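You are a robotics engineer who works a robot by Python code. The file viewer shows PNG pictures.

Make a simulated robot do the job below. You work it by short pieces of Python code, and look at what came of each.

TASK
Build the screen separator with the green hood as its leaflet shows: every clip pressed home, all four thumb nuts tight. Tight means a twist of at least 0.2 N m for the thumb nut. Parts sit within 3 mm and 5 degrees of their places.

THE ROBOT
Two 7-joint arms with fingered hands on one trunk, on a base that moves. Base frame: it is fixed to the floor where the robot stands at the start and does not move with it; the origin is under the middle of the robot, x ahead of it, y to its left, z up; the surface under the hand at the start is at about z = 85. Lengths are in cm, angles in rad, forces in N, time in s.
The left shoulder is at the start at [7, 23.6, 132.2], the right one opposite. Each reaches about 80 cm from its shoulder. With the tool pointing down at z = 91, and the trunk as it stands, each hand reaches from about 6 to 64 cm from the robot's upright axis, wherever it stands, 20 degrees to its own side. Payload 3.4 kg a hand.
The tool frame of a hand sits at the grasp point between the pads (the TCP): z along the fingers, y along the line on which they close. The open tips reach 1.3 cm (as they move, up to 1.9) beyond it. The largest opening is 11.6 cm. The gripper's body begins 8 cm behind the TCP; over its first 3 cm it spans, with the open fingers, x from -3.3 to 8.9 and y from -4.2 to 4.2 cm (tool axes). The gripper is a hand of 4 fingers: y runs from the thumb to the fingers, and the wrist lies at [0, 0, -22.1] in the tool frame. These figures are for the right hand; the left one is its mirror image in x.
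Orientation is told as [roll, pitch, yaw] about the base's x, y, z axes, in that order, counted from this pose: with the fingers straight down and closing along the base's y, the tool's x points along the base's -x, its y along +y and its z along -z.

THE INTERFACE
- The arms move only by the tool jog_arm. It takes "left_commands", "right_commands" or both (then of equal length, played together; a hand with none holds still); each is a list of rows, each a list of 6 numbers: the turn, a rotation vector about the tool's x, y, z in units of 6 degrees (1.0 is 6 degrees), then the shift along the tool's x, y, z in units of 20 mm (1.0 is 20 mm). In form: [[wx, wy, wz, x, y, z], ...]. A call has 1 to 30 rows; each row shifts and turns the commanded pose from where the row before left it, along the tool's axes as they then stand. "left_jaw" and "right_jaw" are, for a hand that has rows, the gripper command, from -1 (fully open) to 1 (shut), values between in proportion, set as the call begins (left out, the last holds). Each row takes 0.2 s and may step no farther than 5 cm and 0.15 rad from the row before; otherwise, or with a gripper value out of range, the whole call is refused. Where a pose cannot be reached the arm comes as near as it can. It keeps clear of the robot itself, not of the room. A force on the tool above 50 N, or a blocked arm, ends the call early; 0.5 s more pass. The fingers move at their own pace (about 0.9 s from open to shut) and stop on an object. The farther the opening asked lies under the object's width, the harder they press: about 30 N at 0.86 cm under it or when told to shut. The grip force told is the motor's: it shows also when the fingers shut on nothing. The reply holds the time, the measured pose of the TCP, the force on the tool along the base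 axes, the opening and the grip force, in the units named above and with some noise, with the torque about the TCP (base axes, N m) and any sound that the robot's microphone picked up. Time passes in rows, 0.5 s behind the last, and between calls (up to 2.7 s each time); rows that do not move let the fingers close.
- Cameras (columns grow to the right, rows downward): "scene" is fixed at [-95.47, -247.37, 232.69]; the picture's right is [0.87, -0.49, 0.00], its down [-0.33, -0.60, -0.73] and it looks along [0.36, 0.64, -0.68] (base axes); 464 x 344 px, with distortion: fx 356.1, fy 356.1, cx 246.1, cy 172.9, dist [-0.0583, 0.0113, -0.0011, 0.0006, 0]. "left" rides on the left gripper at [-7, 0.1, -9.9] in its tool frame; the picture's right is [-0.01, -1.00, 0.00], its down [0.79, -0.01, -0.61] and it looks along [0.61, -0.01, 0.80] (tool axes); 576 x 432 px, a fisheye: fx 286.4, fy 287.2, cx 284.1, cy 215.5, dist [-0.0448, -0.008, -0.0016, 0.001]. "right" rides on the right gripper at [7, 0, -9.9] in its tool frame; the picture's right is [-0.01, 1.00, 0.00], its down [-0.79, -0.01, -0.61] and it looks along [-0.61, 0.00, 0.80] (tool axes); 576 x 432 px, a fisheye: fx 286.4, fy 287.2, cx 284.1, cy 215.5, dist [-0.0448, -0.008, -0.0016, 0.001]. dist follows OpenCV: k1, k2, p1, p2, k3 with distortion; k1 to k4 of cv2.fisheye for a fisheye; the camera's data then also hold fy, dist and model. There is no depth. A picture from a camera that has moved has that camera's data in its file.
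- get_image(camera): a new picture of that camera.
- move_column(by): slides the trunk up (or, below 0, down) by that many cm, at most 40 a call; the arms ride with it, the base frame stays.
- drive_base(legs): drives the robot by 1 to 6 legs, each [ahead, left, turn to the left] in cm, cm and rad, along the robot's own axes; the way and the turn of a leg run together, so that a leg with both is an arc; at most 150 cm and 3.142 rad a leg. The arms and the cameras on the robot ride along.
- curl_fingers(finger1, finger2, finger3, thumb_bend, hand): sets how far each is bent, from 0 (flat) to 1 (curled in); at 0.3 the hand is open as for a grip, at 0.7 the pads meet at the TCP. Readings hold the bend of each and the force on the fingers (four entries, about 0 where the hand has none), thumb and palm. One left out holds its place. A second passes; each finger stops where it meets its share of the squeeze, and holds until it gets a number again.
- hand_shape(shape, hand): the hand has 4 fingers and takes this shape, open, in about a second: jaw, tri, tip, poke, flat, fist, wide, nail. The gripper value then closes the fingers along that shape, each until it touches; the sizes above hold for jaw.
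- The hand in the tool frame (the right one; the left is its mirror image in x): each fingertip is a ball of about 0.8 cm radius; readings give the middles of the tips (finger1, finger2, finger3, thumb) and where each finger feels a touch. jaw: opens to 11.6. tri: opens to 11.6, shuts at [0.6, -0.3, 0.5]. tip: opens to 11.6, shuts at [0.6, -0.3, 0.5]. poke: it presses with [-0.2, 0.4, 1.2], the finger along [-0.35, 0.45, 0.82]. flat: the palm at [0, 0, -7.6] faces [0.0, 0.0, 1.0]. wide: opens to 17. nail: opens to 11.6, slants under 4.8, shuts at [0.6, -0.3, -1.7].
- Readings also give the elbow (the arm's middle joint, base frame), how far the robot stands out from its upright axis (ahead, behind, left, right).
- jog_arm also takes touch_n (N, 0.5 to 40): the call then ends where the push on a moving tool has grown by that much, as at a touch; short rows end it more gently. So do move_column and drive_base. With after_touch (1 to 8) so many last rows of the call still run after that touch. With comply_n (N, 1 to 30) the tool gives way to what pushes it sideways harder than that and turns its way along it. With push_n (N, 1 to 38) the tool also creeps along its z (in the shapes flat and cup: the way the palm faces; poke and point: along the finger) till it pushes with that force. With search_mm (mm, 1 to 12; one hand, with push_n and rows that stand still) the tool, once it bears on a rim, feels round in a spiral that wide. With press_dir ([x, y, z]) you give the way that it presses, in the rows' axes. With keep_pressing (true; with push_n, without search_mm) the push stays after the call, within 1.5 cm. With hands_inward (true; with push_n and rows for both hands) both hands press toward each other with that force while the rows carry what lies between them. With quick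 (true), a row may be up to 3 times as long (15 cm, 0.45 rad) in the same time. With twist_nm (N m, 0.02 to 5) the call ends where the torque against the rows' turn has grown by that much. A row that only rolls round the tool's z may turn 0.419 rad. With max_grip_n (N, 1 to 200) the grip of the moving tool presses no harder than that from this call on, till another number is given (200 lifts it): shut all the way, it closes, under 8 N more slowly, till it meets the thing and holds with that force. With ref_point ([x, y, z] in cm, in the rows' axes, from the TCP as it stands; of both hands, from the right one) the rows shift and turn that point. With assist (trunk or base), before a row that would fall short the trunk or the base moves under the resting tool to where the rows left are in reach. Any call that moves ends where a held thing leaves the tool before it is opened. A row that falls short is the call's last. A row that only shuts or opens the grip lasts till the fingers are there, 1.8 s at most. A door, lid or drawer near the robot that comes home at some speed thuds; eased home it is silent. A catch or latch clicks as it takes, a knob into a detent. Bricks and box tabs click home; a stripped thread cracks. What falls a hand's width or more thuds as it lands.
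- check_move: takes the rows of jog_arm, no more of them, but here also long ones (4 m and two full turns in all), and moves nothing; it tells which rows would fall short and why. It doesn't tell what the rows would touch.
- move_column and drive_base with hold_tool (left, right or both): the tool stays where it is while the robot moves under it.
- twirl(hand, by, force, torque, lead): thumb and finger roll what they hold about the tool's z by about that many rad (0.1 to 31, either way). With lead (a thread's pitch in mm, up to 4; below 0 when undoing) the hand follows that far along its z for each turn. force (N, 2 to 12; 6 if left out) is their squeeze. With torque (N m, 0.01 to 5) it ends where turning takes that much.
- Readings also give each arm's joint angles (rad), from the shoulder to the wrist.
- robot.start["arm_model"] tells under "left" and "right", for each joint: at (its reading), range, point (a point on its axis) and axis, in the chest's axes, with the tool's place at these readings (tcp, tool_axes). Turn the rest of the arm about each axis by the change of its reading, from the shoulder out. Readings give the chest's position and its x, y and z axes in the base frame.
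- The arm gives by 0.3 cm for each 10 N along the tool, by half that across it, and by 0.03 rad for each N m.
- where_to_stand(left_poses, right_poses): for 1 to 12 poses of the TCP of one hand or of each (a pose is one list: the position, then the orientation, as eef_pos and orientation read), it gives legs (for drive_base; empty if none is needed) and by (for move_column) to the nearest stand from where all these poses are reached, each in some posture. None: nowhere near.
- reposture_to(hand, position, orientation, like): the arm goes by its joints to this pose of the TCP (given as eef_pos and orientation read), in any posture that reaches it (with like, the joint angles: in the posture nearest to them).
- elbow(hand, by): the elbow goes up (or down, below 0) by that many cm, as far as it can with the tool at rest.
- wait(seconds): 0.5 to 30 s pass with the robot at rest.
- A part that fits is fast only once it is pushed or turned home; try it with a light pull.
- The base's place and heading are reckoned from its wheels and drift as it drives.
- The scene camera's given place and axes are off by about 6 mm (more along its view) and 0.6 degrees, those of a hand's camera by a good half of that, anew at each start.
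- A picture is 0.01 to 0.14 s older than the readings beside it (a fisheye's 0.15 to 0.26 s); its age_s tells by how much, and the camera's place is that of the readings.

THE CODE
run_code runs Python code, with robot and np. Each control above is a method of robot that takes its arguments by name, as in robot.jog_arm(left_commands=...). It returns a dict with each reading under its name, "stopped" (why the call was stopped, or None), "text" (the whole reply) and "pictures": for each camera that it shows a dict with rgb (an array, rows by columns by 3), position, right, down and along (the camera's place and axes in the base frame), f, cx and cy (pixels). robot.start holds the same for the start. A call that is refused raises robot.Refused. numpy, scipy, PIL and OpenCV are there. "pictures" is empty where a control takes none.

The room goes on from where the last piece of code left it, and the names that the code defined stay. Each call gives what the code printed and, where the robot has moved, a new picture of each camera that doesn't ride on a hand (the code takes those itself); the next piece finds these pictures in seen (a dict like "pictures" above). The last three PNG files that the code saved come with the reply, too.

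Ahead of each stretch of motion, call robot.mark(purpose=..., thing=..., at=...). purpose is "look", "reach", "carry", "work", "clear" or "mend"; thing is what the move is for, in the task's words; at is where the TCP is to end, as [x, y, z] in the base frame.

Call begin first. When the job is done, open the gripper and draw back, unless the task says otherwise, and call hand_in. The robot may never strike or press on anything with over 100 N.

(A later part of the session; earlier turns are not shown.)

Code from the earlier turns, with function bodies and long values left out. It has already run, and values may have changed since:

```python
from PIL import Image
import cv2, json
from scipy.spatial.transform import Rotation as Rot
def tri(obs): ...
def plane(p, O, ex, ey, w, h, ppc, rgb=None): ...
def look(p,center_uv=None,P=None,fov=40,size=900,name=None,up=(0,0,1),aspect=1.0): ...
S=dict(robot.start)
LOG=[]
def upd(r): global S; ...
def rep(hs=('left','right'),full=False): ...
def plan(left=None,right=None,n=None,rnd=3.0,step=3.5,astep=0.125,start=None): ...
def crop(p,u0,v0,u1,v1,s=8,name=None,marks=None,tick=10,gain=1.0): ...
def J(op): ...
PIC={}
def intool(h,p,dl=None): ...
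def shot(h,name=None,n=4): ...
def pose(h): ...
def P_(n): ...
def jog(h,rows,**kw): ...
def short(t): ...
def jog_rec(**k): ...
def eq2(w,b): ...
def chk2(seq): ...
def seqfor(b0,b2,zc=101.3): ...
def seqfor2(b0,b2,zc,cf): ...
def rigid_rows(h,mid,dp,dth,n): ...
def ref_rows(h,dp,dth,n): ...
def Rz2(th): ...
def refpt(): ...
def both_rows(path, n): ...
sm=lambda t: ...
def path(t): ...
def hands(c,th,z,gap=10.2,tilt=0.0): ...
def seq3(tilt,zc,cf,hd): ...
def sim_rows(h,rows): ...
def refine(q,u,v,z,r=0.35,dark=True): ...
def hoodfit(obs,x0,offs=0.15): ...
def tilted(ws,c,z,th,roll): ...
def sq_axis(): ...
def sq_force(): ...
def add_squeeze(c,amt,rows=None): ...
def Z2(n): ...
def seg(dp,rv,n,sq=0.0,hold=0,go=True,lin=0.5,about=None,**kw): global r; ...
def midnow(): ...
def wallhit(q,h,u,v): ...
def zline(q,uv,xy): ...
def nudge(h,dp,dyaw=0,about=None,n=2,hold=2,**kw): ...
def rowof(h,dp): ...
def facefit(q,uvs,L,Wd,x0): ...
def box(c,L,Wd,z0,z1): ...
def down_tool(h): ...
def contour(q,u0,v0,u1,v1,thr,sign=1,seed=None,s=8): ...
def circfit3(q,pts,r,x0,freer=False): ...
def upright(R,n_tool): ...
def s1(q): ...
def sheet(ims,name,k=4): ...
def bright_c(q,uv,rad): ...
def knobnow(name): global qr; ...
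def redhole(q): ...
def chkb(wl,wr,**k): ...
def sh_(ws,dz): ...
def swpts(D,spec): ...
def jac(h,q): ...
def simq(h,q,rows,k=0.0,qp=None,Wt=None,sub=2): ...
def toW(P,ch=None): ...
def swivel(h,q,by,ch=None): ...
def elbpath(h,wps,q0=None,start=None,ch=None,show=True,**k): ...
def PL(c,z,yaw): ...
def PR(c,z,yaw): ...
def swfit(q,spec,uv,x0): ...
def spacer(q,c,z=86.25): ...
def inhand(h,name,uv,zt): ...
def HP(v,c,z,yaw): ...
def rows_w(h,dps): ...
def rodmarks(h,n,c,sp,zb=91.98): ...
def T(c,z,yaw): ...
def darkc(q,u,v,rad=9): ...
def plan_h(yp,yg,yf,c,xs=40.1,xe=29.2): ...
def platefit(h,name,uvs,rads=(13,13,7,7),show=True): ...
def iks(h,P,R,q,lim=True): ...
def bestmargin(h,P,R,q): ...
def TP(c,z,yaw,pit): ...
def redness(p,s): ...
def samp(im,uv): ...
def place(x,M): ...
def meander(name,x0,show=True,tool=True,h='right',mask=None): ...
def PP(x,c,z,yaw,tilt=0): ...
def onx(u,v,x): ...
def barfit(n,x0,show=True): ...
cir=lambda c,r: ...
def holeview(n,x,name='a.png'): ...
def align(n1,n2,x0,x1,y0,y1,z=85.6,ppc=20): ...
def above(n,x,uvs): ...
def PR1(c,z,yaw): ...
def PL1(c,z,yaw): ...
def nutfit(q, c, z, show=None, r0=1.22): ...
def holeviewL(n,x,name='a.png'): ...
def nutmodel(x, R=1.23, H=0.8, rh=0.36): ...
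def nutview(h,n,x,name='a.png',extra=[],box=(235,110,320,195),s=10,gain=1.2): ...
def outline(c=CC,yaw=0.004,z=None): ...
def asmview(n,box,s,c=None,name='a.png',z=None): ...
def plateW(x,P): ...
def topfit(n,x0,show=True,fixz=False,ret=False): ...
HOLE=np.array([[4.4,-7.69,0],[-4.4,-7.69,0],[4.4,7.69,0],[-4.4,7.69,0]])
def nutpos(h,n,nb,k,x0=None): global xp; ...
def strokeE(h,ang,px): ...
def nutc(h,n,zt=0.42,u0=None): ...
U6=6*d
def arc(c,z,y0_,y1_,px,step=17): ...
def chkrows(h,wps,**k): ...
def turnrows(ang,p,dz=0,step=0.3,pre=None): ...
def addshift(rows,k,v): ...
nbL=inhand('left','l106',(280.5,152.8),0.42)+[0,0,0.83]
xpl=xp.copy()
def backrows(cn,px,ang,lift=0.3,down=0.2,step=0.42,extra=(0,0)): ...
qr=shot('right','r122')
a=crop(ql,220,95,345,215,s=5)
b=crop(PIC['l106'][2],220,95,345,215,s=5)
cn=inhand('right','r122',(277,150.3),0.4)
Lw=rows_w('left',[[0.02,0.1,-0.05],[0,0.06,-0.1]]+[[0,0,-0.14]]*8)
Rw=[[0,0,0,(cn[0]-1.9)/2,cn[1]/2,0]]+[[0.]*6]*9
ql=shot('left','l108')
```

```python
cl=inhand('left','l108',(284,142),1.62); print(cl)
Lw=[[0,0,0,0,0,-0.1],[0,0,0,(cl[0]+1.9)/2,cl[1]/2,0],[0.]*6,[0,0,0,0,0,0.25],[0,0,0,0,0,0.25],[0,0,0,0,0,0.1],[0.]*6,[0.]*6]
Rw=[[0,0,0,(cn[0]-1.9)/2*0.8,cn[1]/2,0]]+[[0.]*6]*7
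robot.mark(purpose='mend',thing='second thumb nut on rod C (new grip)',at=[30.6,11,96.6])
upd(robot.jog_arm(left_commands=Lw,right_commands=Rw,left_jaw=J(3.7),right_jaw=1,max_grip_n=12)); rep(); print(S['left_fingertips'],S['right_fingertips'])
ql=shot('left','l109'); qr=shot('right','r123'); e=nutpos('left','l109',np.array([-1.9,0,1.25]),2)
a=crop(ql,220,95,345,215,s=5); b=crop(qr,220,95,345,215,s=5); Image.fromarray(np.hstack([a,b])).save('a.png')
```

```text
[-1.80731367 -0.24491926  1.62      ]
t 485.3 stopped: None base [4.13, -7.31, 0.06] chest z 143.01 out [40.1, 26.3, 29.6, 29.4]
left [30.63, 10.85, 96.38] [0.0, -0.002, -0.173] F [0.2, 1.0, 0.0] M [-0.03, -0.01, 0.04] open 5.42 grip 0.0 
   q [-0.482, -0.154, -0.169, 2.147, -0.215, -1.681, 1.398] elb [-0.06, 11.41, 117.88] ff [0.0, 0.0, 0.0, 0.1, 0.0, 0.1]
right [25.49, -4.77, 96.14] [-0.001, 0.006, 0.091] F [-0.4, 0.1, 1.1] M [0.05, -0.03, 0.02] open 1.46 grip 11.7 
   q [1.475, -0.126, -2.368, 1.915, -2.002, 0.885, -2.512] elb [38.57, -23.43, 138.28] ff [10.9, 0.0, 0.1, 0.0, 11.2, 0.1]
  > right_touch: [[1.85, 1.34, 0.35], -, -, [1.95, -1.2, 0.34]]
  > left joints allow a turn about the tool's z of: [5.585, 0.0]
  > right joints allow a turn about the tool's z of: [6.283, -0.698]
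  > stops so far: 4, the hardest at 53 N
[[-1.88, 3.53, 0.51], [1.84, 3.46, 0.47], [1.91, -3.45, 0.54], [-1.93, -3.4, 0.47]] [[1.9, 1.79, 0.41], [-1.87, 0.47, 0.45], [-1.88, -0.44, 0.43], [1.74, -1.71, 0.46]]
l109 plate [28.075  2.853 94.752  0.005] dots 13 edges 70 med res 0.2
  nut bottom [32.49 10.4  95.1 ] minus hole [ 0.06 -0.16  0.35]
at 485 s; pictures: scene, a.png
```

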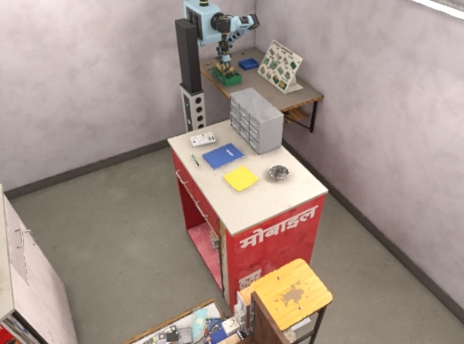

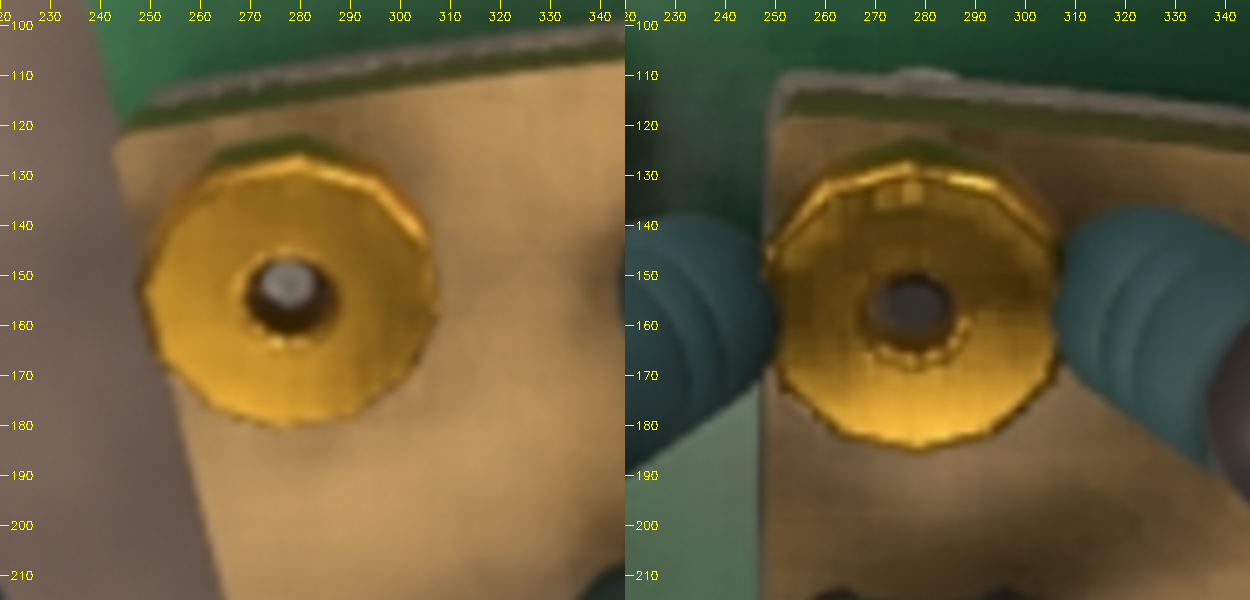

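```python
cl=inhand('left','l109',(278,154.2),0.35); cn=inhand('right','r123',(277.7,157.5),0.4); print(cl,cn)
def elbrows(h,rows):
    Q=simq(h,np.array(S[h+'_joint angles']),rows,sub=2); E=toW([jac(h,q)[3][3] for q in Q],None); print('  elbow max y %.1f'%E[:,1].max(),'end',E[-1].round(1),Q[-1].round(2)); return E[:,1].max()
def fit2rows(a,b):
    n=max(len(a),len(b)); return [[float(x) for x in r] for r in a]+[[0.]*6]*(n-len(a)),[[float(x) for x in r] for r in b]+[[0.]*6]*(n-len(b))
for ang in (4.4,4.8): elbrows('left',turnrows(ang,[-1.85,0],step=0.27))
Lw=addshift(turnrows(4.6,[-1.85,0],dz=0.1,step=0.26),[0,1],[0,0,0.05]); Rw=turnrows(5.75,[1.83,0.02],dz=0.0,step=0.32)
Lw,Rw=fit2rows(Lw+[[0.]*6]*2,Rw); print(len(Lw),short(robot.check_move(left_commands=Lw,right_commands=Rw)['text']))
```

```text
[-1.79901263 -0.00819361  0.35      ] [1.81131447 0.02574905 0.4       ]
  elbow max y 34.1 end [ 16.3  34.1 123. ] [ 0.31  0.77 -1.12  2.07  0.6  -1.5  -1.93]
  elbow max y 34.9 end [ 17.1  34.9 124. ] [ 0.38  0.8  -1.21  2.1   0.62 -1.46 -2.27]
21 OK
at 485 s; pictures: scene
```

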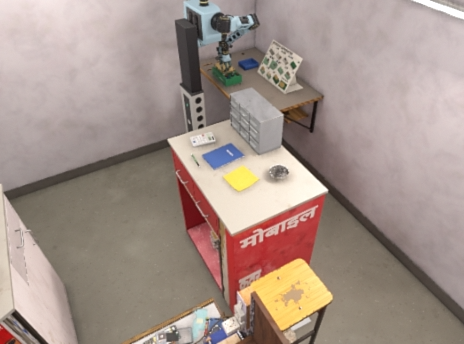

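```python
robot.mark(purpose='work',thing='thumb nuts on rods C and B',at=S['left_eef_pos'])
jog('left',[[0,0,0,0.03,0,0]]+[[0.]*6]*2,left_jaw=1,max_grip_n=12); rep(('left',))
upd(robot.jog_arm(left_commands=Lw,right_commands=Rw,quick=True,twist_nm=0.16)); rep(); print(S['left_fingertips'],S['right_fingertips'])
def nuttq(h):
    p,R=pose(h); t=[a for a in S[h+'_touch'] if a is not None] if S.get(h+'_touch') else []; c=np.array([1.85 if h=='right' else -1.85,0,0.5])
    r_=R@c/100; F=np.array(S[h+'_force']); return round(S[h+'_moment'][2]-np.cross(r_,F)[2],3)
print('twist about nuts',nuttq('left'),nuttq('right'))
ql=shot('left','l110'); qr=shot('right','r124')
a=crop(ql,220,95,345,215,s=5); b=crop(qr,220,95,345,215,s=5); Image.fromarray(np.hstack([a,b])).save('a.png')
```

```text
t 487.8 stopped: None base [4.13, -7.31, 0.06] chest z 143.01 out [40.1, 26.3, 29.6, 29.4]
left [30.62, 10.84, 96.36] [0.0, -0.002, -0.173] F [0.3, -0.5, -0.4] M [0.0, 0.03, -0.01] open 1.35 grip 12.0 
   q [-0.483, -0.154, -0.169, 2.147, -0.215, -1.679, 1.398] elb [-0.06, 11.47, 117.58] ff [6.5, 0.0, 0.1, 0.0, 6.8, 0.1]
  > left_touch: [[-1.86, 1.18, 0.42], -, -, [-1.8, -1.23, 0.38]]
  > right_touch: [[1.93, 1.29, 0.42], -, -, [1.95, -1.23, 0.4]]
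  > left joints allow a turn about the tool's z of: [5.585, 0.0]
  > stops so far: 4, the hardest at 53 N
t 492.2 stopped: None base [4.13, -7.31, 0.06] chest z 143.18 out [35.0, 26.3, 48.3, 33.2]
left [32.13, 8.78, 96.3] [-0.004, 0.003, 1.512] F [2.3, 0.1, 1.2] M [0.04, -0.01, -0.04] open 1.42 grip 11.7 
   q [0.351, 0.792, -1.168, 2.082, 0.616, -1.468, -2.101] elb [16.82, 34.57, 123.63] ff [10.8, 0.0, 0.1, 0.0, 12.8, 0.0]
right [25.17, -3.93, 96.21] [-0.001, 0.006, 0.619] F [-2.9, -1.1, -0.5] M [0.0, -0.02, -0.02] open 1.33 grip 12.0 
   q [0.459, 0.272, -1.515, 1.894, -2.663, 1.641, 2.557] elb [24.74, -34.36, 118.69] ff [10.5, 0.0, 0.0, 0.1, 9.7, 0.1]
  > left_touch: [[-1.89, 1.04, 0.42], -, -, [-1.82, -1.18, 0.36]]
  > right_touch: [[1.87, 1.23, 0.43], -, -, [1.85, -1.09, 0.4]]
  > left joints allow a turn about the tool's z of: [1.047, -4.363]
  > right joints allow a turn about the tool's z of: [0.524, -6.283]
  > stops so far: 4, the hardest at 53 N
[[-1.8, 1.62, 0.4], [1.87, 0.57, 0.27], [1.97, -0.54, 0.25], [-1.96, -1.79, 0.44]] [[1.84, 1.76, 0.38], [-1.87, 0.47, 0.45], [-1.88, -0.44, 0.43], [1.92, -1.61, 0.45]]
twist about nuts 0.002 -0.005
at 492 s; pictures: scene, a.png
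```

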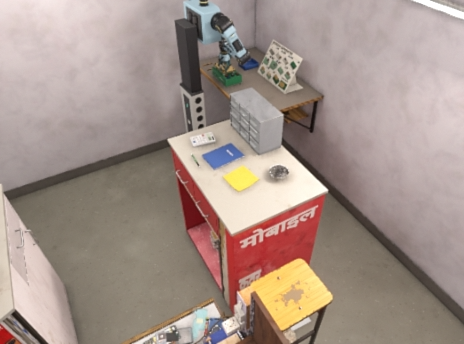

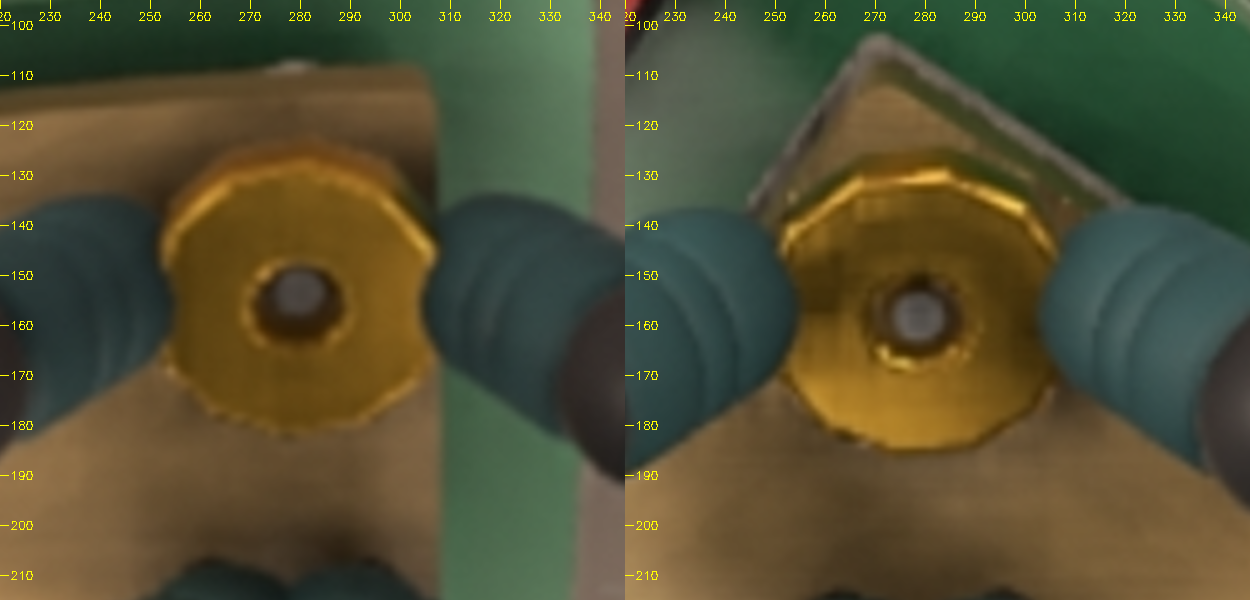

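```python
def orbitrows(c,f,turns,rho=1.82,npo=14,dz=0.0,lead=4,r0=2.3):
    # c: nut axis in tool xy now; f: active fingertip in tool xy (after opening); returns rows and the nut's tool xy at the end
    c=np.array(c,float); f=np.array(f,float); ph0=np.arctan2(f[1]-c[1],0.0); off=lambda r,ph:c+r*np.array([np.cos(ph),np.sin(ph)])-f
    P=[np.zeros(2),np.zeros(2)]+[off(r0,ph0)*s for s in (np.arange(1,lead+1)/lead)]
    N=int(round(turns*npo))
    for i in range(1,N+2):
        r=rho+(r0-rho)*(0.45 if i==1 else 1.0 if i==N+1 else 0); P.append(off(r,ph0+2*np.pi*(i-0.5*(i==N+1))/npo))
    P=np.array(P); dP=np.diff(P,axis=0); rows=[[0,0,0,a/2,b/2,0] for a,b in dP]
    addshift(rows,[2,3],[0,0,dz]); return rows,c-P[-1]
cn=inhand('right','r124',(278.5,158.3),0.42); print(cn)
rows,cend=orbitrows(cn[:2],[1.9,5.4],1.65,dz=0.04); print(len(rows),cend, short(robot.check_move(right_commands=[[float(x) for x in r] for r in rows])['text']))
robot.mark(purpose='work',thing='thumb nut on rod B (spin it down)',at=S['right_eef_pos'])
jog('right',rows+[[0.]*6],right_jaw=J(9.3),max_grip_n=200); rep(('right',)); print(S['right_fingertips'])
qr=shot('right','r125'); Image.fromarray(qr['rgb']).resize((1152,864),Image.BICUBIC).save('a.png')
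```

```text
[1.76724421 0.05475607 0.42      ]
29 [-0.1722284  6.3979326] OK
t 499.7 stopped: None base [4.13, -7.31, 0.06] chest z 143.09 out [35.0, 26.3, 48.3, 40.0]
right [27.36, -9.99, 96.24] [0.001, 0.005, 0.626] F [0.3, -0.1, 1.0] M [-0.02, 0.02, 0.04] open 9.41 grip 0.0 
   q [0.471, 0.501, -1.471, 2.03, -2.621, 1.578, 2.478] elb [24.72, -40.68, 120.68] ff [0.1, 0.0, 0.0, 0.0, 0.1, 0.0]
  > left_touch: [[-1.89, 1.18, 0.4], -, -, [-1.84, -1.26, 0.45]]
  > right joints allow a turn about the tool's z of: [0.698, -6.283]
  > stops so far: 4, the hardest at 53 N
[[1.96, 5.43, 0.47], [-1.9, 5.53, 0.45], [-1.92, -5.41, 0.5], [1.86, -5.58, 0.51]]
at 500 s; pictures: scene, a.png
```

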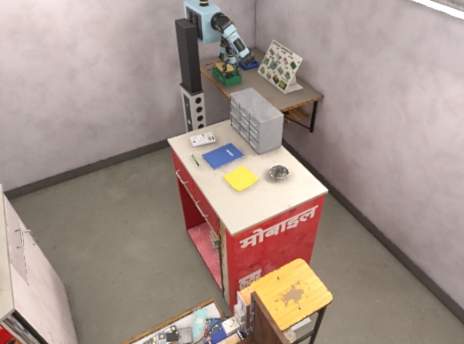

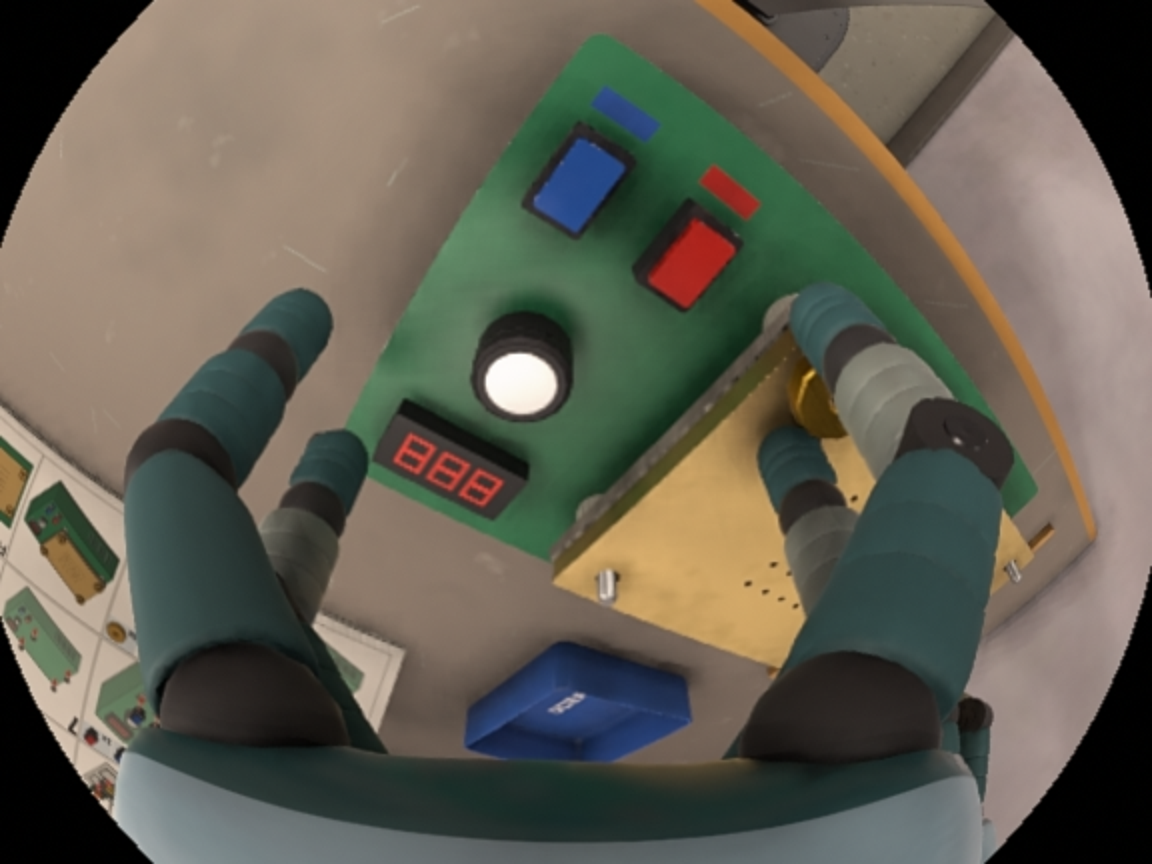

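```python
pr,Rr=pose('right'); cB=(pr+Rr@np.r_[cend,0.5])[:2]; print(cB); xp=topfit('r125',[27.98,2.79,94.78,0.004]); print(plateW(xp,HOLE)[1])
cB=(cB+plateW(xp,HOLE)[1][:2])/2
w=[(pr+[0,0,1.4],Rr),PR1(cB,97.2,-265),PR1(cB,96.9,-205),PR1(cB,95.76,-205)]
robot.mark(purpose='reach',thing='thumb nut on rod B',at=list(w[-1][0]))
c=plan(right=w,rnd=0.5,astep=0.25,n=13)['right_commands']
jog('right',c[:2]); jog('right',c[2:]+[[0.]*6]*3,right_jaw=J(3.7),quick=True); rep(('right',))
qr=shot('right','r126'); nutpos('right','r126',np.array([1.9,0,1.25]),1); crop(qr,220,95,345,215,s=7,name='a.png',gain=1.2);
```

```text
[23.69157094 -4.79731422]
r125 plate [27.869  2.775 94.914 -0.001] dots 4 edges 42 med res 0.12
[23.46306901 -4.91219758 94.91428813]
Traceback (most recent call last):
  File "code321", line 6, in <module>
    jog('right',c[:2]); jog('right',c[2:]+[[0.]*6]*3,right_jaw=J(3.7),quick=True); rep(('right',))
    ~~~^^^^^^^^^^^^^^^
  File "code42", line 2, in jog
    def jog(h,rows,**kw): return upd(robot.jog_arm(**{h+'_commands':[[float(x) for x in r] for r in rows]},**kw))
                                     ~~~~~~~~~~~~~^^^^^^^^^^^^^^^^^^^^^^^^^^^^^^^^^^^^^^^^^^^^^^^^^^^^^^^^^^^^^^
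  File "code95", line 6, in jog_rec
    r=_jog(**k); JOGS.append((pre,k,{h:r[h+'_joint angles'] for h in ('left','right')},r['chest position'])); return r
Refused: row 2 steps farther than a row can; nothing moved
at 500 s; pictures: scene
```

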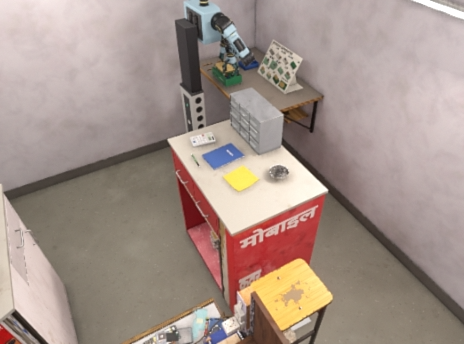

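```python
def reseat(h,c,yaws,zend,lift=1.4,n=12):
    P1=PR1 if h=='right' else PL1; p,R=pose(h); st=(p+[0,0,lift],R)
    w=[P1(c,97.2,yaws[0]),P1(c,96.95,yaws[1])]
    mid_=plan(**{h:w},rnd=0.8,astep=0.25,n=n-5,start={h:st})[h+'_commands']; dz=96.95-zend
    return [[0,0,0,0,0,-lift/4]]*2+mid_+[[0,0,0,0,0,dz*f/2] for f in (0.45,0.35,0.2)]+[[0.]*6]*3
rows=reseat('right',cB,(-265,-205),95.76); print(len(rows),np.abs(np.array(rows)).max(0).round(2))
jog('right',rows,right_jaw=J(3.7),quick=True); rep(('right',))
qr=shot('right','r126'); nutpos('right','r126',np.array([1.9,0,1.25]),1,x0=[27.98,2.79,94.78,0.004]); crop(qr,220,95,345,215,s=7,name='a.png',gain=1.2);
```

```text
18 [0.01 0.01 2.27 0.62 0.9  0.35]
t 503.4 stopped: None base [4.13, -7.31, 0.06] chest z 143.07 out [35.5, 26.3, 48.3, 32.4]
right [21.9, -4.17, 96.19] [-0.003, 0.001, 2.7] F [-0.5, 0.2, 0.1] M [0.0, 0.01, 0.0] open 3.54 grip 0.0 
   q [0.895, 0.18, -1.97, 1.944, -2.393, 1.415, 0.901] elb [33.28, -31.67, 125.03] ff [0.1, 0.0, 0.1, 0.1, 0.3, 0.1]
  > left_touch: [[-1.86, 1.05, 0.41], -, -, [-1.77, -1.25, 0.37]]
  > right_touch: [-, -, -, [2.34, -2.95, 1.44]]
  > right joints allow a turn about the tool's z of: [2.618, -4.363]
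  > stops so far: 4, the hardest at 53 N
r126 plate [28.034  2.785 94.807  0.002] dots 43 edges 37 med res 0.16
  nut bottom [23.7  -4.95 94.97] minus hole [ 0.05 -0.03  0.16]
at 503 s; pictures: scene, a.png
```

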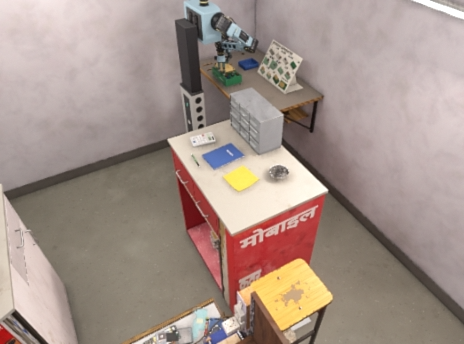

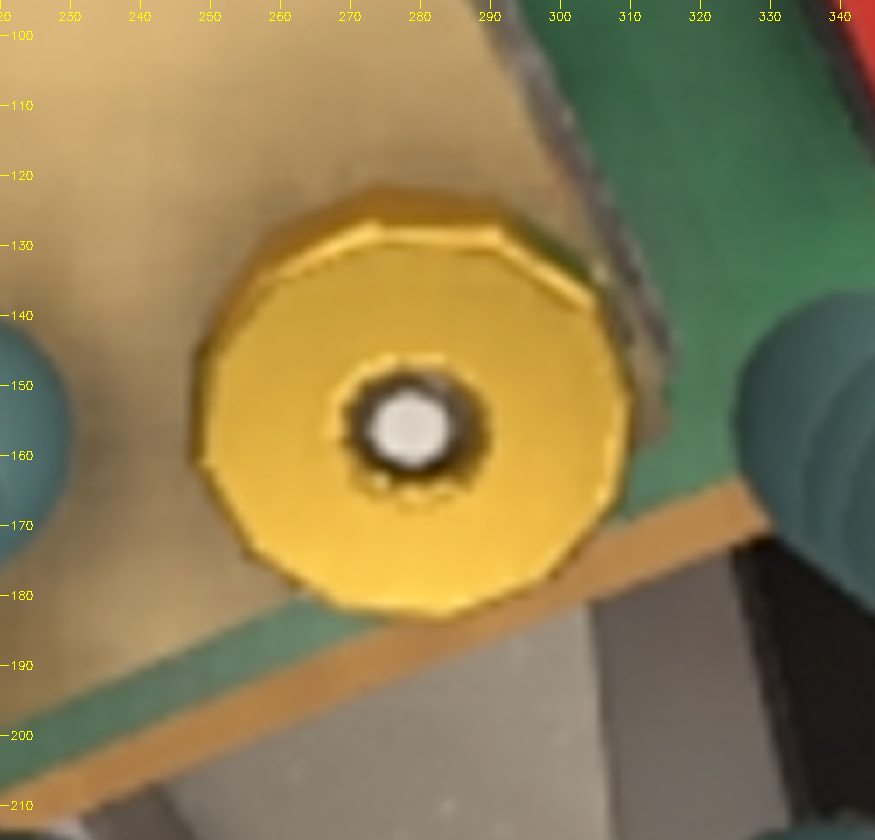

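```python
ims=[]
for n in ('r108','r120','r122','r126'):
    p=PIC[n][2]; qt=intool('right',p); qt['rgb']=p['rgb']
    im=plane(qt,[3.5,-1.6,0.45],[0,1,0],[-1,0,0],3.2,3.2,110).copy()
    for r_ in (1.2,): cv2.circle(im,(176,176),int(r_*110),(0,255,255),1)
    cv2.putText(im,n,(5,20),0,0.6,(0,255,0),2); ims.append(im)
Image.fromarray(np.hstack(ims)).save('a.png')
a=look(P_('l110'),P=[23.6,-4.9,95],fov=16,size=700); b=look(P_('l109'),P=[23.6,-4.9,95],fov=16,size=700); Image.fromarray(np.hstack([a,b])).save('b.png')
ql=shot('left','l111'); look(P_('l111'),P=[23.6,-4.9,95],fov=16,size=700,name='c.png');
```

```text
at 503 s; pictures: a.png, b.png, c.png
```

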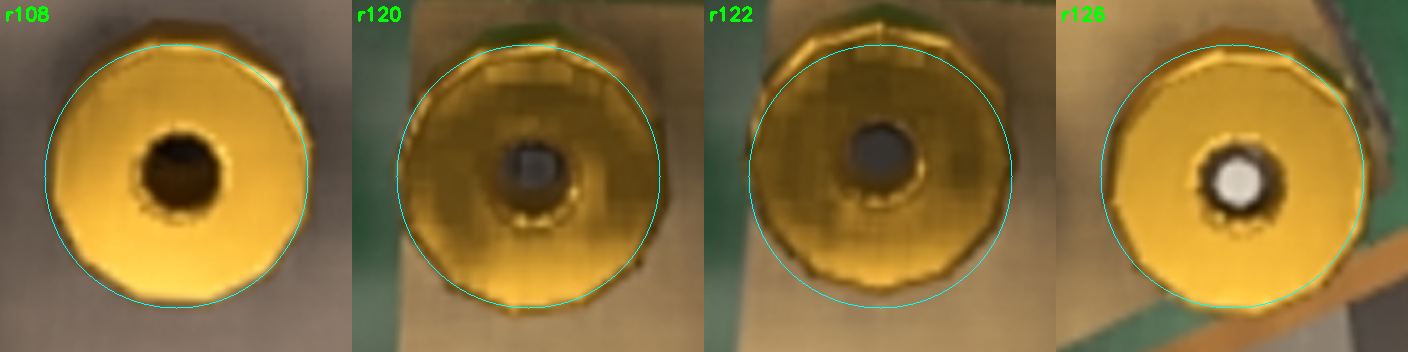

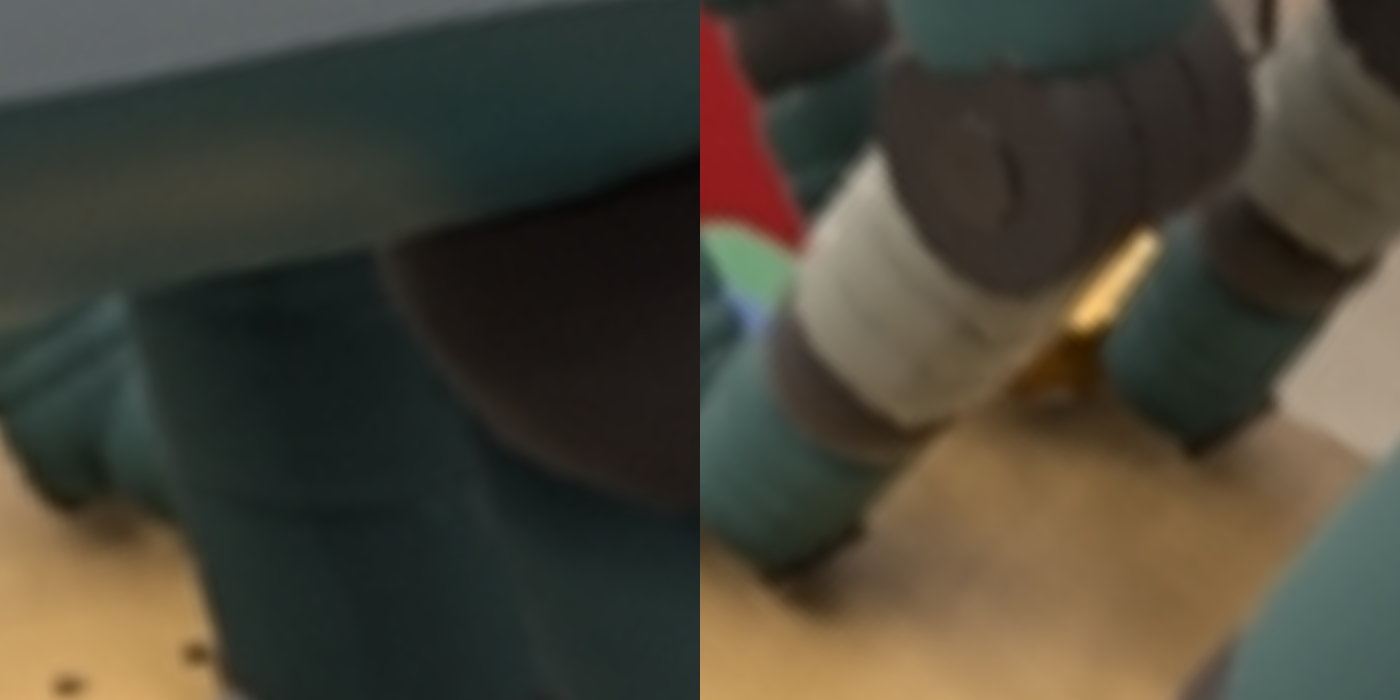

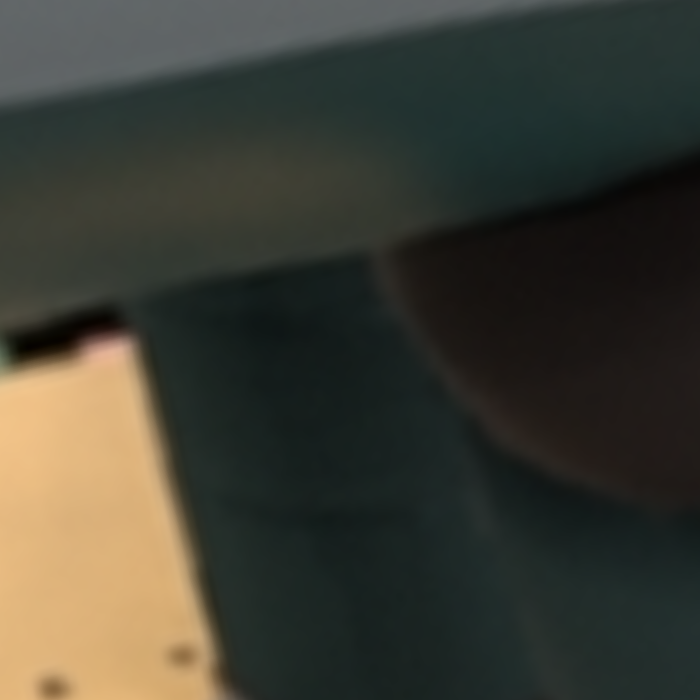

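```python
cn=inhand('right','r126',(279,156),0.48); print(cn)
robot.mark(purpose='work',thing='thumb nut on rod B (tighten)',at=S['right_eef_pos'])
jog('right',[[0,0,0,(cn[0]-1.9)/2,cn[1]/2,0]]+[[0.]*6]*4,right_jaw=1,max_grip_n=26); rep(('right',)); print(S['right_fingertips'],nuttq('right'))
qr=shot('right','r127')
jog('right',[[0,0,0.14/U6,0,0,0]]*18+[[0.]*6]*3,ref_point=[1.9,0,0.5],twist_nm=0.22); rep(('right',)); print(S['right_fingertips'],nuttq('right'))
qr=shot('right','r128'); Image.fromarray(np.hstack([crop(PIC[n][2],230,110,330,200,s=6,gain=1.2) for n in ('r127','r128')])).save('a.png')
```

```text
[1.8357242 0.0740345 0.48     ]
t 505.5 stopped: None base [4.13, -7.31, 0.06] chest z 143.05 out [35.5, 26.3, 48.3, 32.4]
right [21.83, -4.01, 96.16] [-0.001, -0.001, 2.7] F [0.5, 1.0, -0.2] M [-0.03, 0.08, 0.01] open 1.3 grip 25.4 
   q [0.894, 0.182, -1.97, 1.946, -2.393, 1.415, 0.901] elb [33.08, -31.49, 125.23] ff [23.6, 0.0, 0.0, 0.0, 25.0, 0.1]
  > left_touch: [[-1.9, 1.08, 0.43], -, -, [-1.73, -1.26, 0.33]]
  > right_touch: [[1.91, 1.25, 0.34], -, -, [1.81, -1.08, 0.36]]
  > right joints allow a turn about the tool's z of: [2.618, -4.363]
  > stops so far: 4, the hardest at 53 N
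[[1.89, 1.61, 0.4], [-1.89, 0.59, 0.42], [-1.92, -0.33, 0.36], [1.81, -1.55, 0.3]] -0.011
t 510.3 stopped: None base [4.13, -7.31, 0.06] chest z 143.16 out [35.0, 26.3, 48.3, 34.1]
right [25.57, -4.6, 96.22] [0.004, 0.001, 0.185] F [3.6, -2.1, 0.1] M [0.02, -0.01, 0.04] open 1.3 grip 25.5 
   q [0.372, 0.291, -1.435, 1.911, -2.733, 1.66, 2.916] elb [22.94, -35.14, 118.28] ff [23.2, 0.0, 0.0, 0.0, 25.9, 0.1]
  > left_touch: [[-1.94, 1.12, 0.37], -, -, [-1.78, -1.2, 0.41]]
  > right_touch: [[1.91, 1.24, 0.38], -, -, [1.95, -1.08, 0.33]]
  > right joints allow a turn about the tool's z of: [0.175, -6.283]
  > stops so far: 4, the hardest at 53 N
[[1.89, 1.61, 0.4], [-1.89, 0.59, 0.42], [-1.92, -0.33, 0.36], [1.83, -1.61, 0.19]] -0.01
at 510 s; pictures: scene, a.png
```

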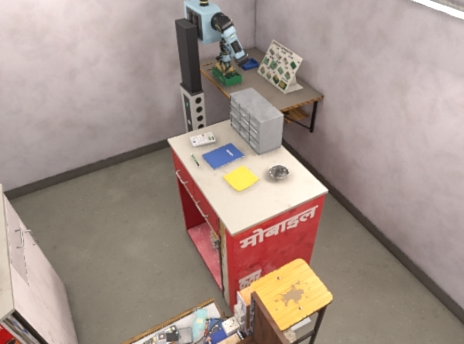

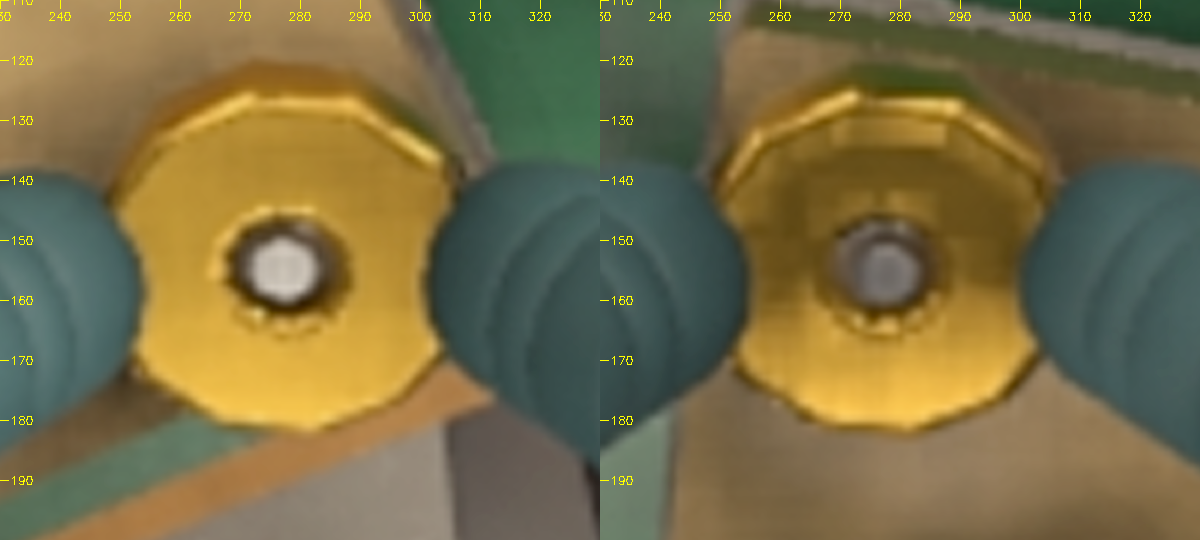

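```python
def inplate(n,x0=(27.98,2.79,94.78,0.004)):
    x=topfit(n,x0,show=False); q=dict(P_(n)); Rz=Rot.from_euler('z',-x[3]).as_matrix()
    q['position']=Rz@(q['position']-x[:3])
    for k in ('right','down','along'): q[k]=Rz@q[k]
    return q
for pairs in ((('r117',(271.5,156.3),(272.2,152.7)),('r118',(270,159),(269.7,156))),(('r127',(277.3,154.6),(277,154.7)),('r128',(277.2,154.6),(277.5,155.2))),(('r126',(279,156),(278.7,156)),('r123',(277.7,157.5),(277.5,156)))):
    qs=[inplate(p_[0]) for p_ in pairs]
    print([p_[0] for p_ in pairs],'nut top',tri([(q_,*p_[1]) for q_,p_ in zip(qs,pairs)])[0].round(2),'rod top',tri([(q_,*p_[2]) for q_,p_ in zip(qs,pairs)])[0].round(2))
q=inplate('r125'); crop(q,280,270,330,315,s=14,name='a.png',marks=[cir([4.4,-7.69,0],0.36),cir([4.4,-7.69,1.0],0.2)]);
```

```text
['r117', 'r118'] nut top [-4.38 -7.72  1.28] rod top [-4.38 -7.7   0.99]
['r127', 'r128'] nut top [-4.44 -7.76  0.95] rod top [-4.43 -7.75  0.97]
['r126', 'r123'] nut top [-4.39 -7.77  1.05] rod top [-4.41 -7.76  0.99]
at 510 s; pictures: a.png
```

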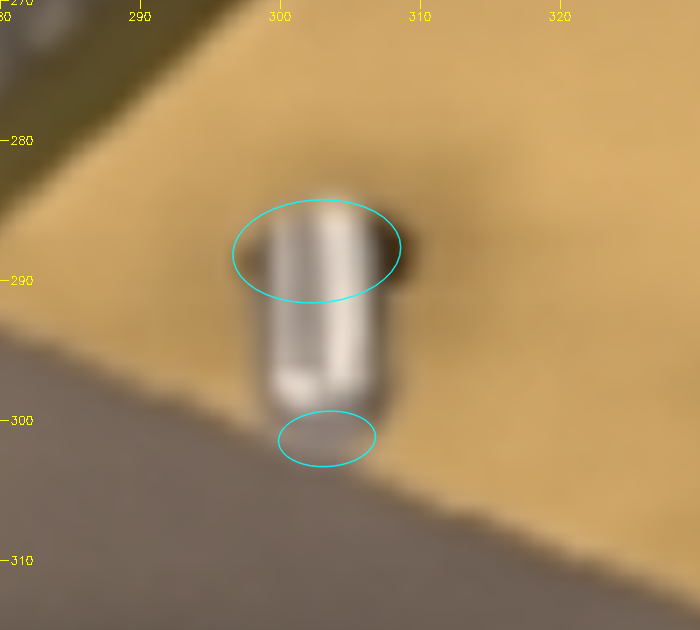

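```python
cn=inhand('right','r128',(277.2,154.6),0.45); cl=inhand('left','l111',(279.3,155.8),0.4); print(cn,cl)
Rw=backrows(cn,1.9,6.1,lift=0.3,down=0.27,extra=(0.03,-0.04))
OL,clend=orbitrows(cl[:2],[-1.9,5.42],2.5,rho=1.68,dz=0.1); print(len(OL))
k=5+7; Lw=OL[:k]; Lw=[[0.]*6]*(len(Rw)-k-3)+Lw+[[0.]*6]*3
elbrows('left',OL); Lw,Rw=fit2rows(Lw,Rw); print(short(robot.check_move(left_commands=Lw,right_commands=Rw)['text']))
robot.mark(purpose='work',thing='thumb nuts on rods B (new grip) and C (spin it down)',at=S['right_eef_pos'])
upd(robot.jog_arm(left_commands=Lw,right_commands=Rw,left_jaw=1-9.3/8.5,right_jaw=J(3.7),quick=True,max_grip_n=200)); rep(); print(S['left_fingertips'])
ql=shot('left','l112'); qr=shot('right','r129'); Image.fromarray(np.hstack([crop(ql,60,90,260,240,s=4),crop(qr,220,90,370,240,s=4)])).save('a.png')
```

```text
[1.91014058 0.00790961 0.45      ] [-1.70361565 -0.05963752  0.4       ]
41
  elbow max y 34.7 end [ 21.1  31.4 123. ] [ 0.49  0.63 -1.13  1.83  0.71 -1.49 -2.23]
OK
t 515.2 stopped: None base [4.14, -7.31, 0.06] chest z 143.14 out [43.3, 26.3, 45.5, 29.5]
left [39.22, 8.1, 96.29] [-0.002, 0.002, 1.511] F [3.0, -0.3, 0.4] M [0.01, 0.02, 0.01] open 9.33 grip 0.0 
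   q [0.471, 0.654, -1.115, 1.857, 0.702, -1.489, -2.227] elb [20.59, 32.02, 122.89] ff [3.5, 0.0, 0.0, 0.1, 0.1, 0.1]
right [25.5, -4.98, 96.22] [0.0, 0.004, 0.003] F [0.4, 0.2, -1.2] M [-0.01, 0.01, 0.0] open 3.83 grip 0.1 
   q [1.459, -0.106, -2.361, 1.923, -2.025, 0.904, -2.421] elb [38.86, -24.31, 138.13] ff [0.1, 0.4, 0.1, 0.1, 0.0, 0.1]
  > left_touch: [[-1.78, 5.86, -0.04], -, -, -]
  > right_touch: [-, [-2.18, 2.9, 1.45], -, -]
  > left joints allow a turn about the tool's z of: [0.873, -4.363]
  > right joints allow a turn about the tool's z of: [6.283, -0.698]
  > stops so far: 4, the hardest at 53 N
[[-1.84, 5.11, 0.6], [1.89, 5.35, 0.56], [1.91, -5.37, 0.48], [-1.85, -5.39, 0.48]]
at 515 s; pictures: scene, a.png
```

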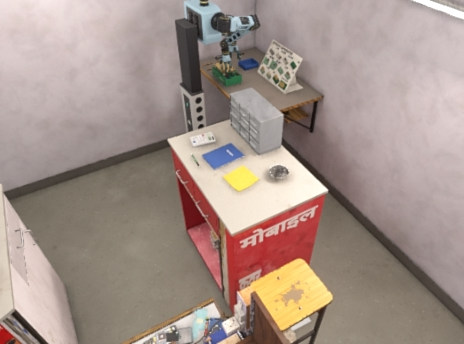

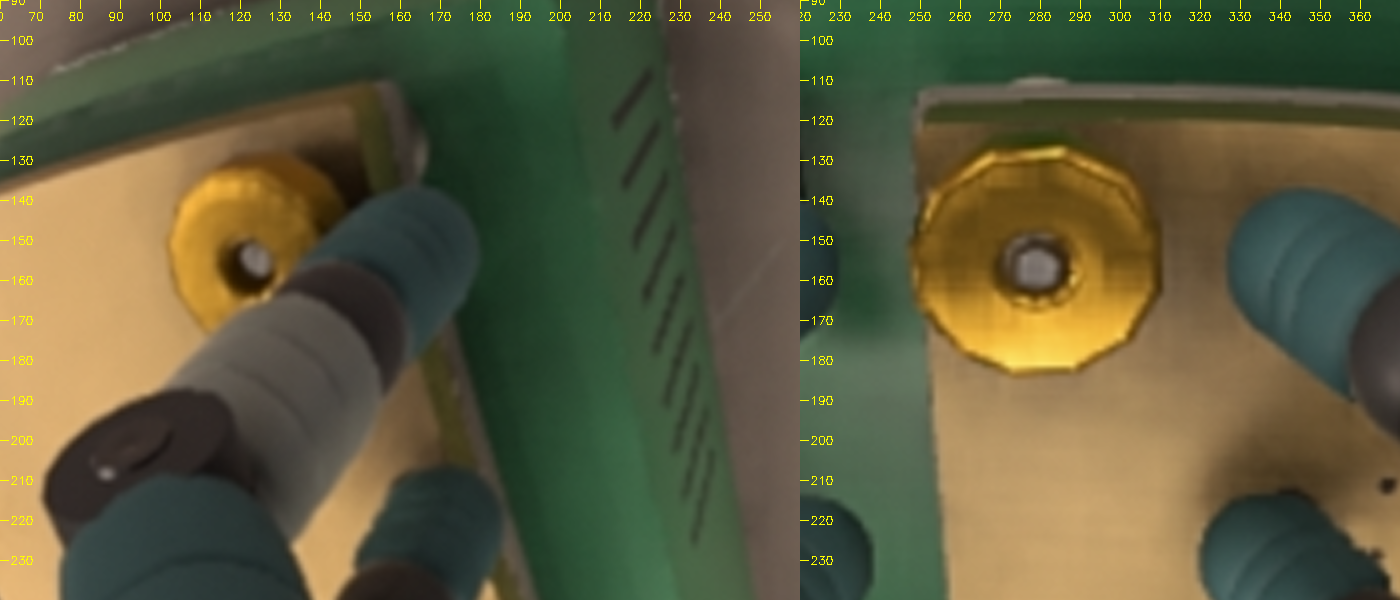

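```python
rep(full=True)
shot('left','l113'); shot('right','r130')
Image.fromarray(PIC['l113'][2]['rgb']).resize((1152,864),Image.LANCZOS).save('a.png')
Image.fromarray(PIC['r130'][2]['rgb']).resize((1152,864),Image.LANCZOS).save('b.png')
print(len(OL),clend)
print(np.round(OL,3))
```

```text
t 515.2 stopped: None base [4.14, -7.31, 0.06] chest z 143.14 out [43.3, 26.3, 45.5, 29.5]
left [39.22, 8.1, 96.29] [-0.002, 0.002, 1.511] F [3.0, -0.3, 0.4] M [0.01, 0.02, 0.01] open 9.33 grip 0.0 
   q [0.471, 0.654, -1.115, 1.857, 0.702, -1.489, -2.227] elb [20.59, 32.02, 122.89] ff [3.5, 0.0, 0.0, 0.1, 0.1, 0.1]
right [25.5, -4.98, 96.22] [0.0, 0.004, 0.003] F [0.4, 0.2, -1.2] M [-0.01, 0.01, 0.0] open 3.83 grip 0.1 
   q [1.459, -0.106, -2.361, 1.923, -2.025, 0.904, -2.421] elb [38.86, -24.31, 138.13] ff [0.1, 0.4, 0.1, 0.1, 0.0, 0.1]
  > time: 515.2
  > left_eef_pos: [39.22, 8.1, 96.29]
  > left_orientation: [-0.002, 0.002, 1.511]
  > left_force: [3.0, -0.3, 0.4]
  > left_mean force: [2.08, -0.6, 0.7]
  > left_moment: [0.01, 0.02, 0.01]
  > left_opening: 9.33
  > left_gripper_force: 0.0
  > left_shape: wide
  > left_bend: [0.4, 0.38, 0.38, 0.38]
  > left_finger forces: [3.5, 0.0, 0.0, 0.1, 0.1, 0.1]
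  > left_fingertips: [[-1.84, 5.11, 0.6], [1.89, 5.35, 0.56], [1.91, -5.37, 0.48], [-1.85, -5.39, 0.48]]
  > left_touch: [[-1.78, 5.86, -0.04], -, -, -]
  > left_joint angles: [0.471, 0.654, -1.115, 1.857, 0.702, -1.489, -2.227]
  > left_elbow: [20.59, 32.02, 122.89]
  > right_eef_pos: [25.5, -4.98, 96.22]
  > right_orientation: [0.0, 0.004, 0.003]
  > right_force: [0.4, 0.2, -1.2]
  > right_mean force: [0.15, -0.15, 0.28]
  > right_moment: [-0.01, 0.01, 0.0]
  > right_opening: 3.83
  > right_gripper_force: 0.1
  > right_shape: tip
  > right_bend: [0.57, 0.57, 0.57, 0.57]
  > right_finger forces: [0.1, 0.4, 0.1, 0.1, 0.0, 0.1]
  > right_fingertips: [[1.92, 2.72, 0.45], [-1.91, 2.65, 0.34], [-1.83, -2.68, 0.56], [1.89, -2.59, 0.35]]
  > right_touch: [-, [-2.18, 2.9, 1.45], -, -]
  > right_joint angles: [1.459, -0.106, -2.361, 1.923, -2.025, 0.904, -2.421]
  > right_elbow: [38.86, -24.31, 138.13]
  > left joints allow a turn about the tool's z of: [0.873, -4.363]
  > right joints allow a turn about the tool's z of: [6.283, -0.698]
  > trunk travel left (down, up): [-93.8, 0.2]
  > robot x, y, heading: [4.14, -7.31, 0.06]
  > stands out: [43.3, 26.3, 45.5, 29.5]
  > chest position: [4.43, -7.19, 143.14]
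  > chest axes: [[0.9983, 0.0585, -0.0028], [-0.0585, 0.9983, -0.0006], [0.0028, 0.0008, 1.0]]
  > stops so far: 4, the hardest at 53 N
41 [-2.41179815  7.6623342 ]
[[ 0.     0.     0.     0.     0.     0.   ]
 [ 0.     0.     0.     0.025 -0.397  0.   ]
 [ 0.     0.     0.     0.025 -0.397  0.025]
 [ 0.     0.     0.     0.025 -0.397  0.025]
 [ 0.     0.     0.     0.025 -0.397  0.   ]
 [ 0.     0.     0.    -0.425 -0.268  0.   ]
 [ 0.     0.     0.    -0.232 -0.359  0.   ]
 [ 0.     0.     0.    -0.162 -0.337  0.   ]
 [ 0.     0.     0.     0.    -0.374  0.   ]
 [ 0.     0.     0.     0.162 -0.337  0.   ]
 [ 0.     0.     0.     0.292 -0.233  0.   ]
 [ 0.     0.     0.     0.364 -0.083  0.   ]
 [ 0.     0.     0.     0.364  0.083  0.   ]
 [ 0.     0.     0.     0.292  0.233  0.   ]
 [ 0.     0.     0.     0.162  0.337  0.   ]
 [ 0.     0.     0.     0.     0.374  0.   ]
 [ 0.     0.     0.    -0.162  0.337  0.   ]
 [ 0.     0.     0.    -0.292  0.233  0.   ]
 [ 0.     0.     0.    -0.364  0.083  0.   ]
 [ 0.     0.     0.    -0.364 -0.083  0.   ]
 [ 0.     0.     0.    -0.292 -0.233  0.   ]
 [ 0.     0.     0.    -0.162 -0.337  0.   ]
 [ 0.     0.     0.     0.    -0.374  0.   ]
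 [ 0.     0.     0.     0.162 -0.337  0.   ]
 [ 0.     0.     0.     0.292 -0.233  0.   ]
 [ 0.     0.     0.     0.364 -0.083  0.   ]
 [ 0.     0.     0.     0.364  0.083  0.   ]
 [ 0.     0.     0.     0.292  0.233  0.   ]
 [ 0.     0.     0.     0.162  0.337  0.   ]
 [ 0.     0.     0.     0.     0.374  0.   ]
 [ 0.     0.     0.    -0.162  0.337  0.   ]
 [ 0.     0.     0.    -0.292  0.233  0.   ]
 [ 0.     0.     0.    -0.364  0.083  0.   ]
 [ 0.     0.     0.    -0.364 -0.083  0.   ]
 [ 0.     0.     0.    -0.292 -0.233  0.   ]
 [ 0.     0.     0.    -0.162 -0.337  0.   ]
 [ 0.     0.     0.    -0.    -0.374  0.   ]
 [ 0.     0.     0.     0.162 -0.337  0.   ]
 [ 0.     0.     0.     0.292 -0.233  0.   ]
 [ 0.     0.     0.     0.364 -0.083  0.   ]
 [ 0.     0.     0.     0.256 -0.281  0.   ]]
at 515 s; pictures: a.png, b.png
```

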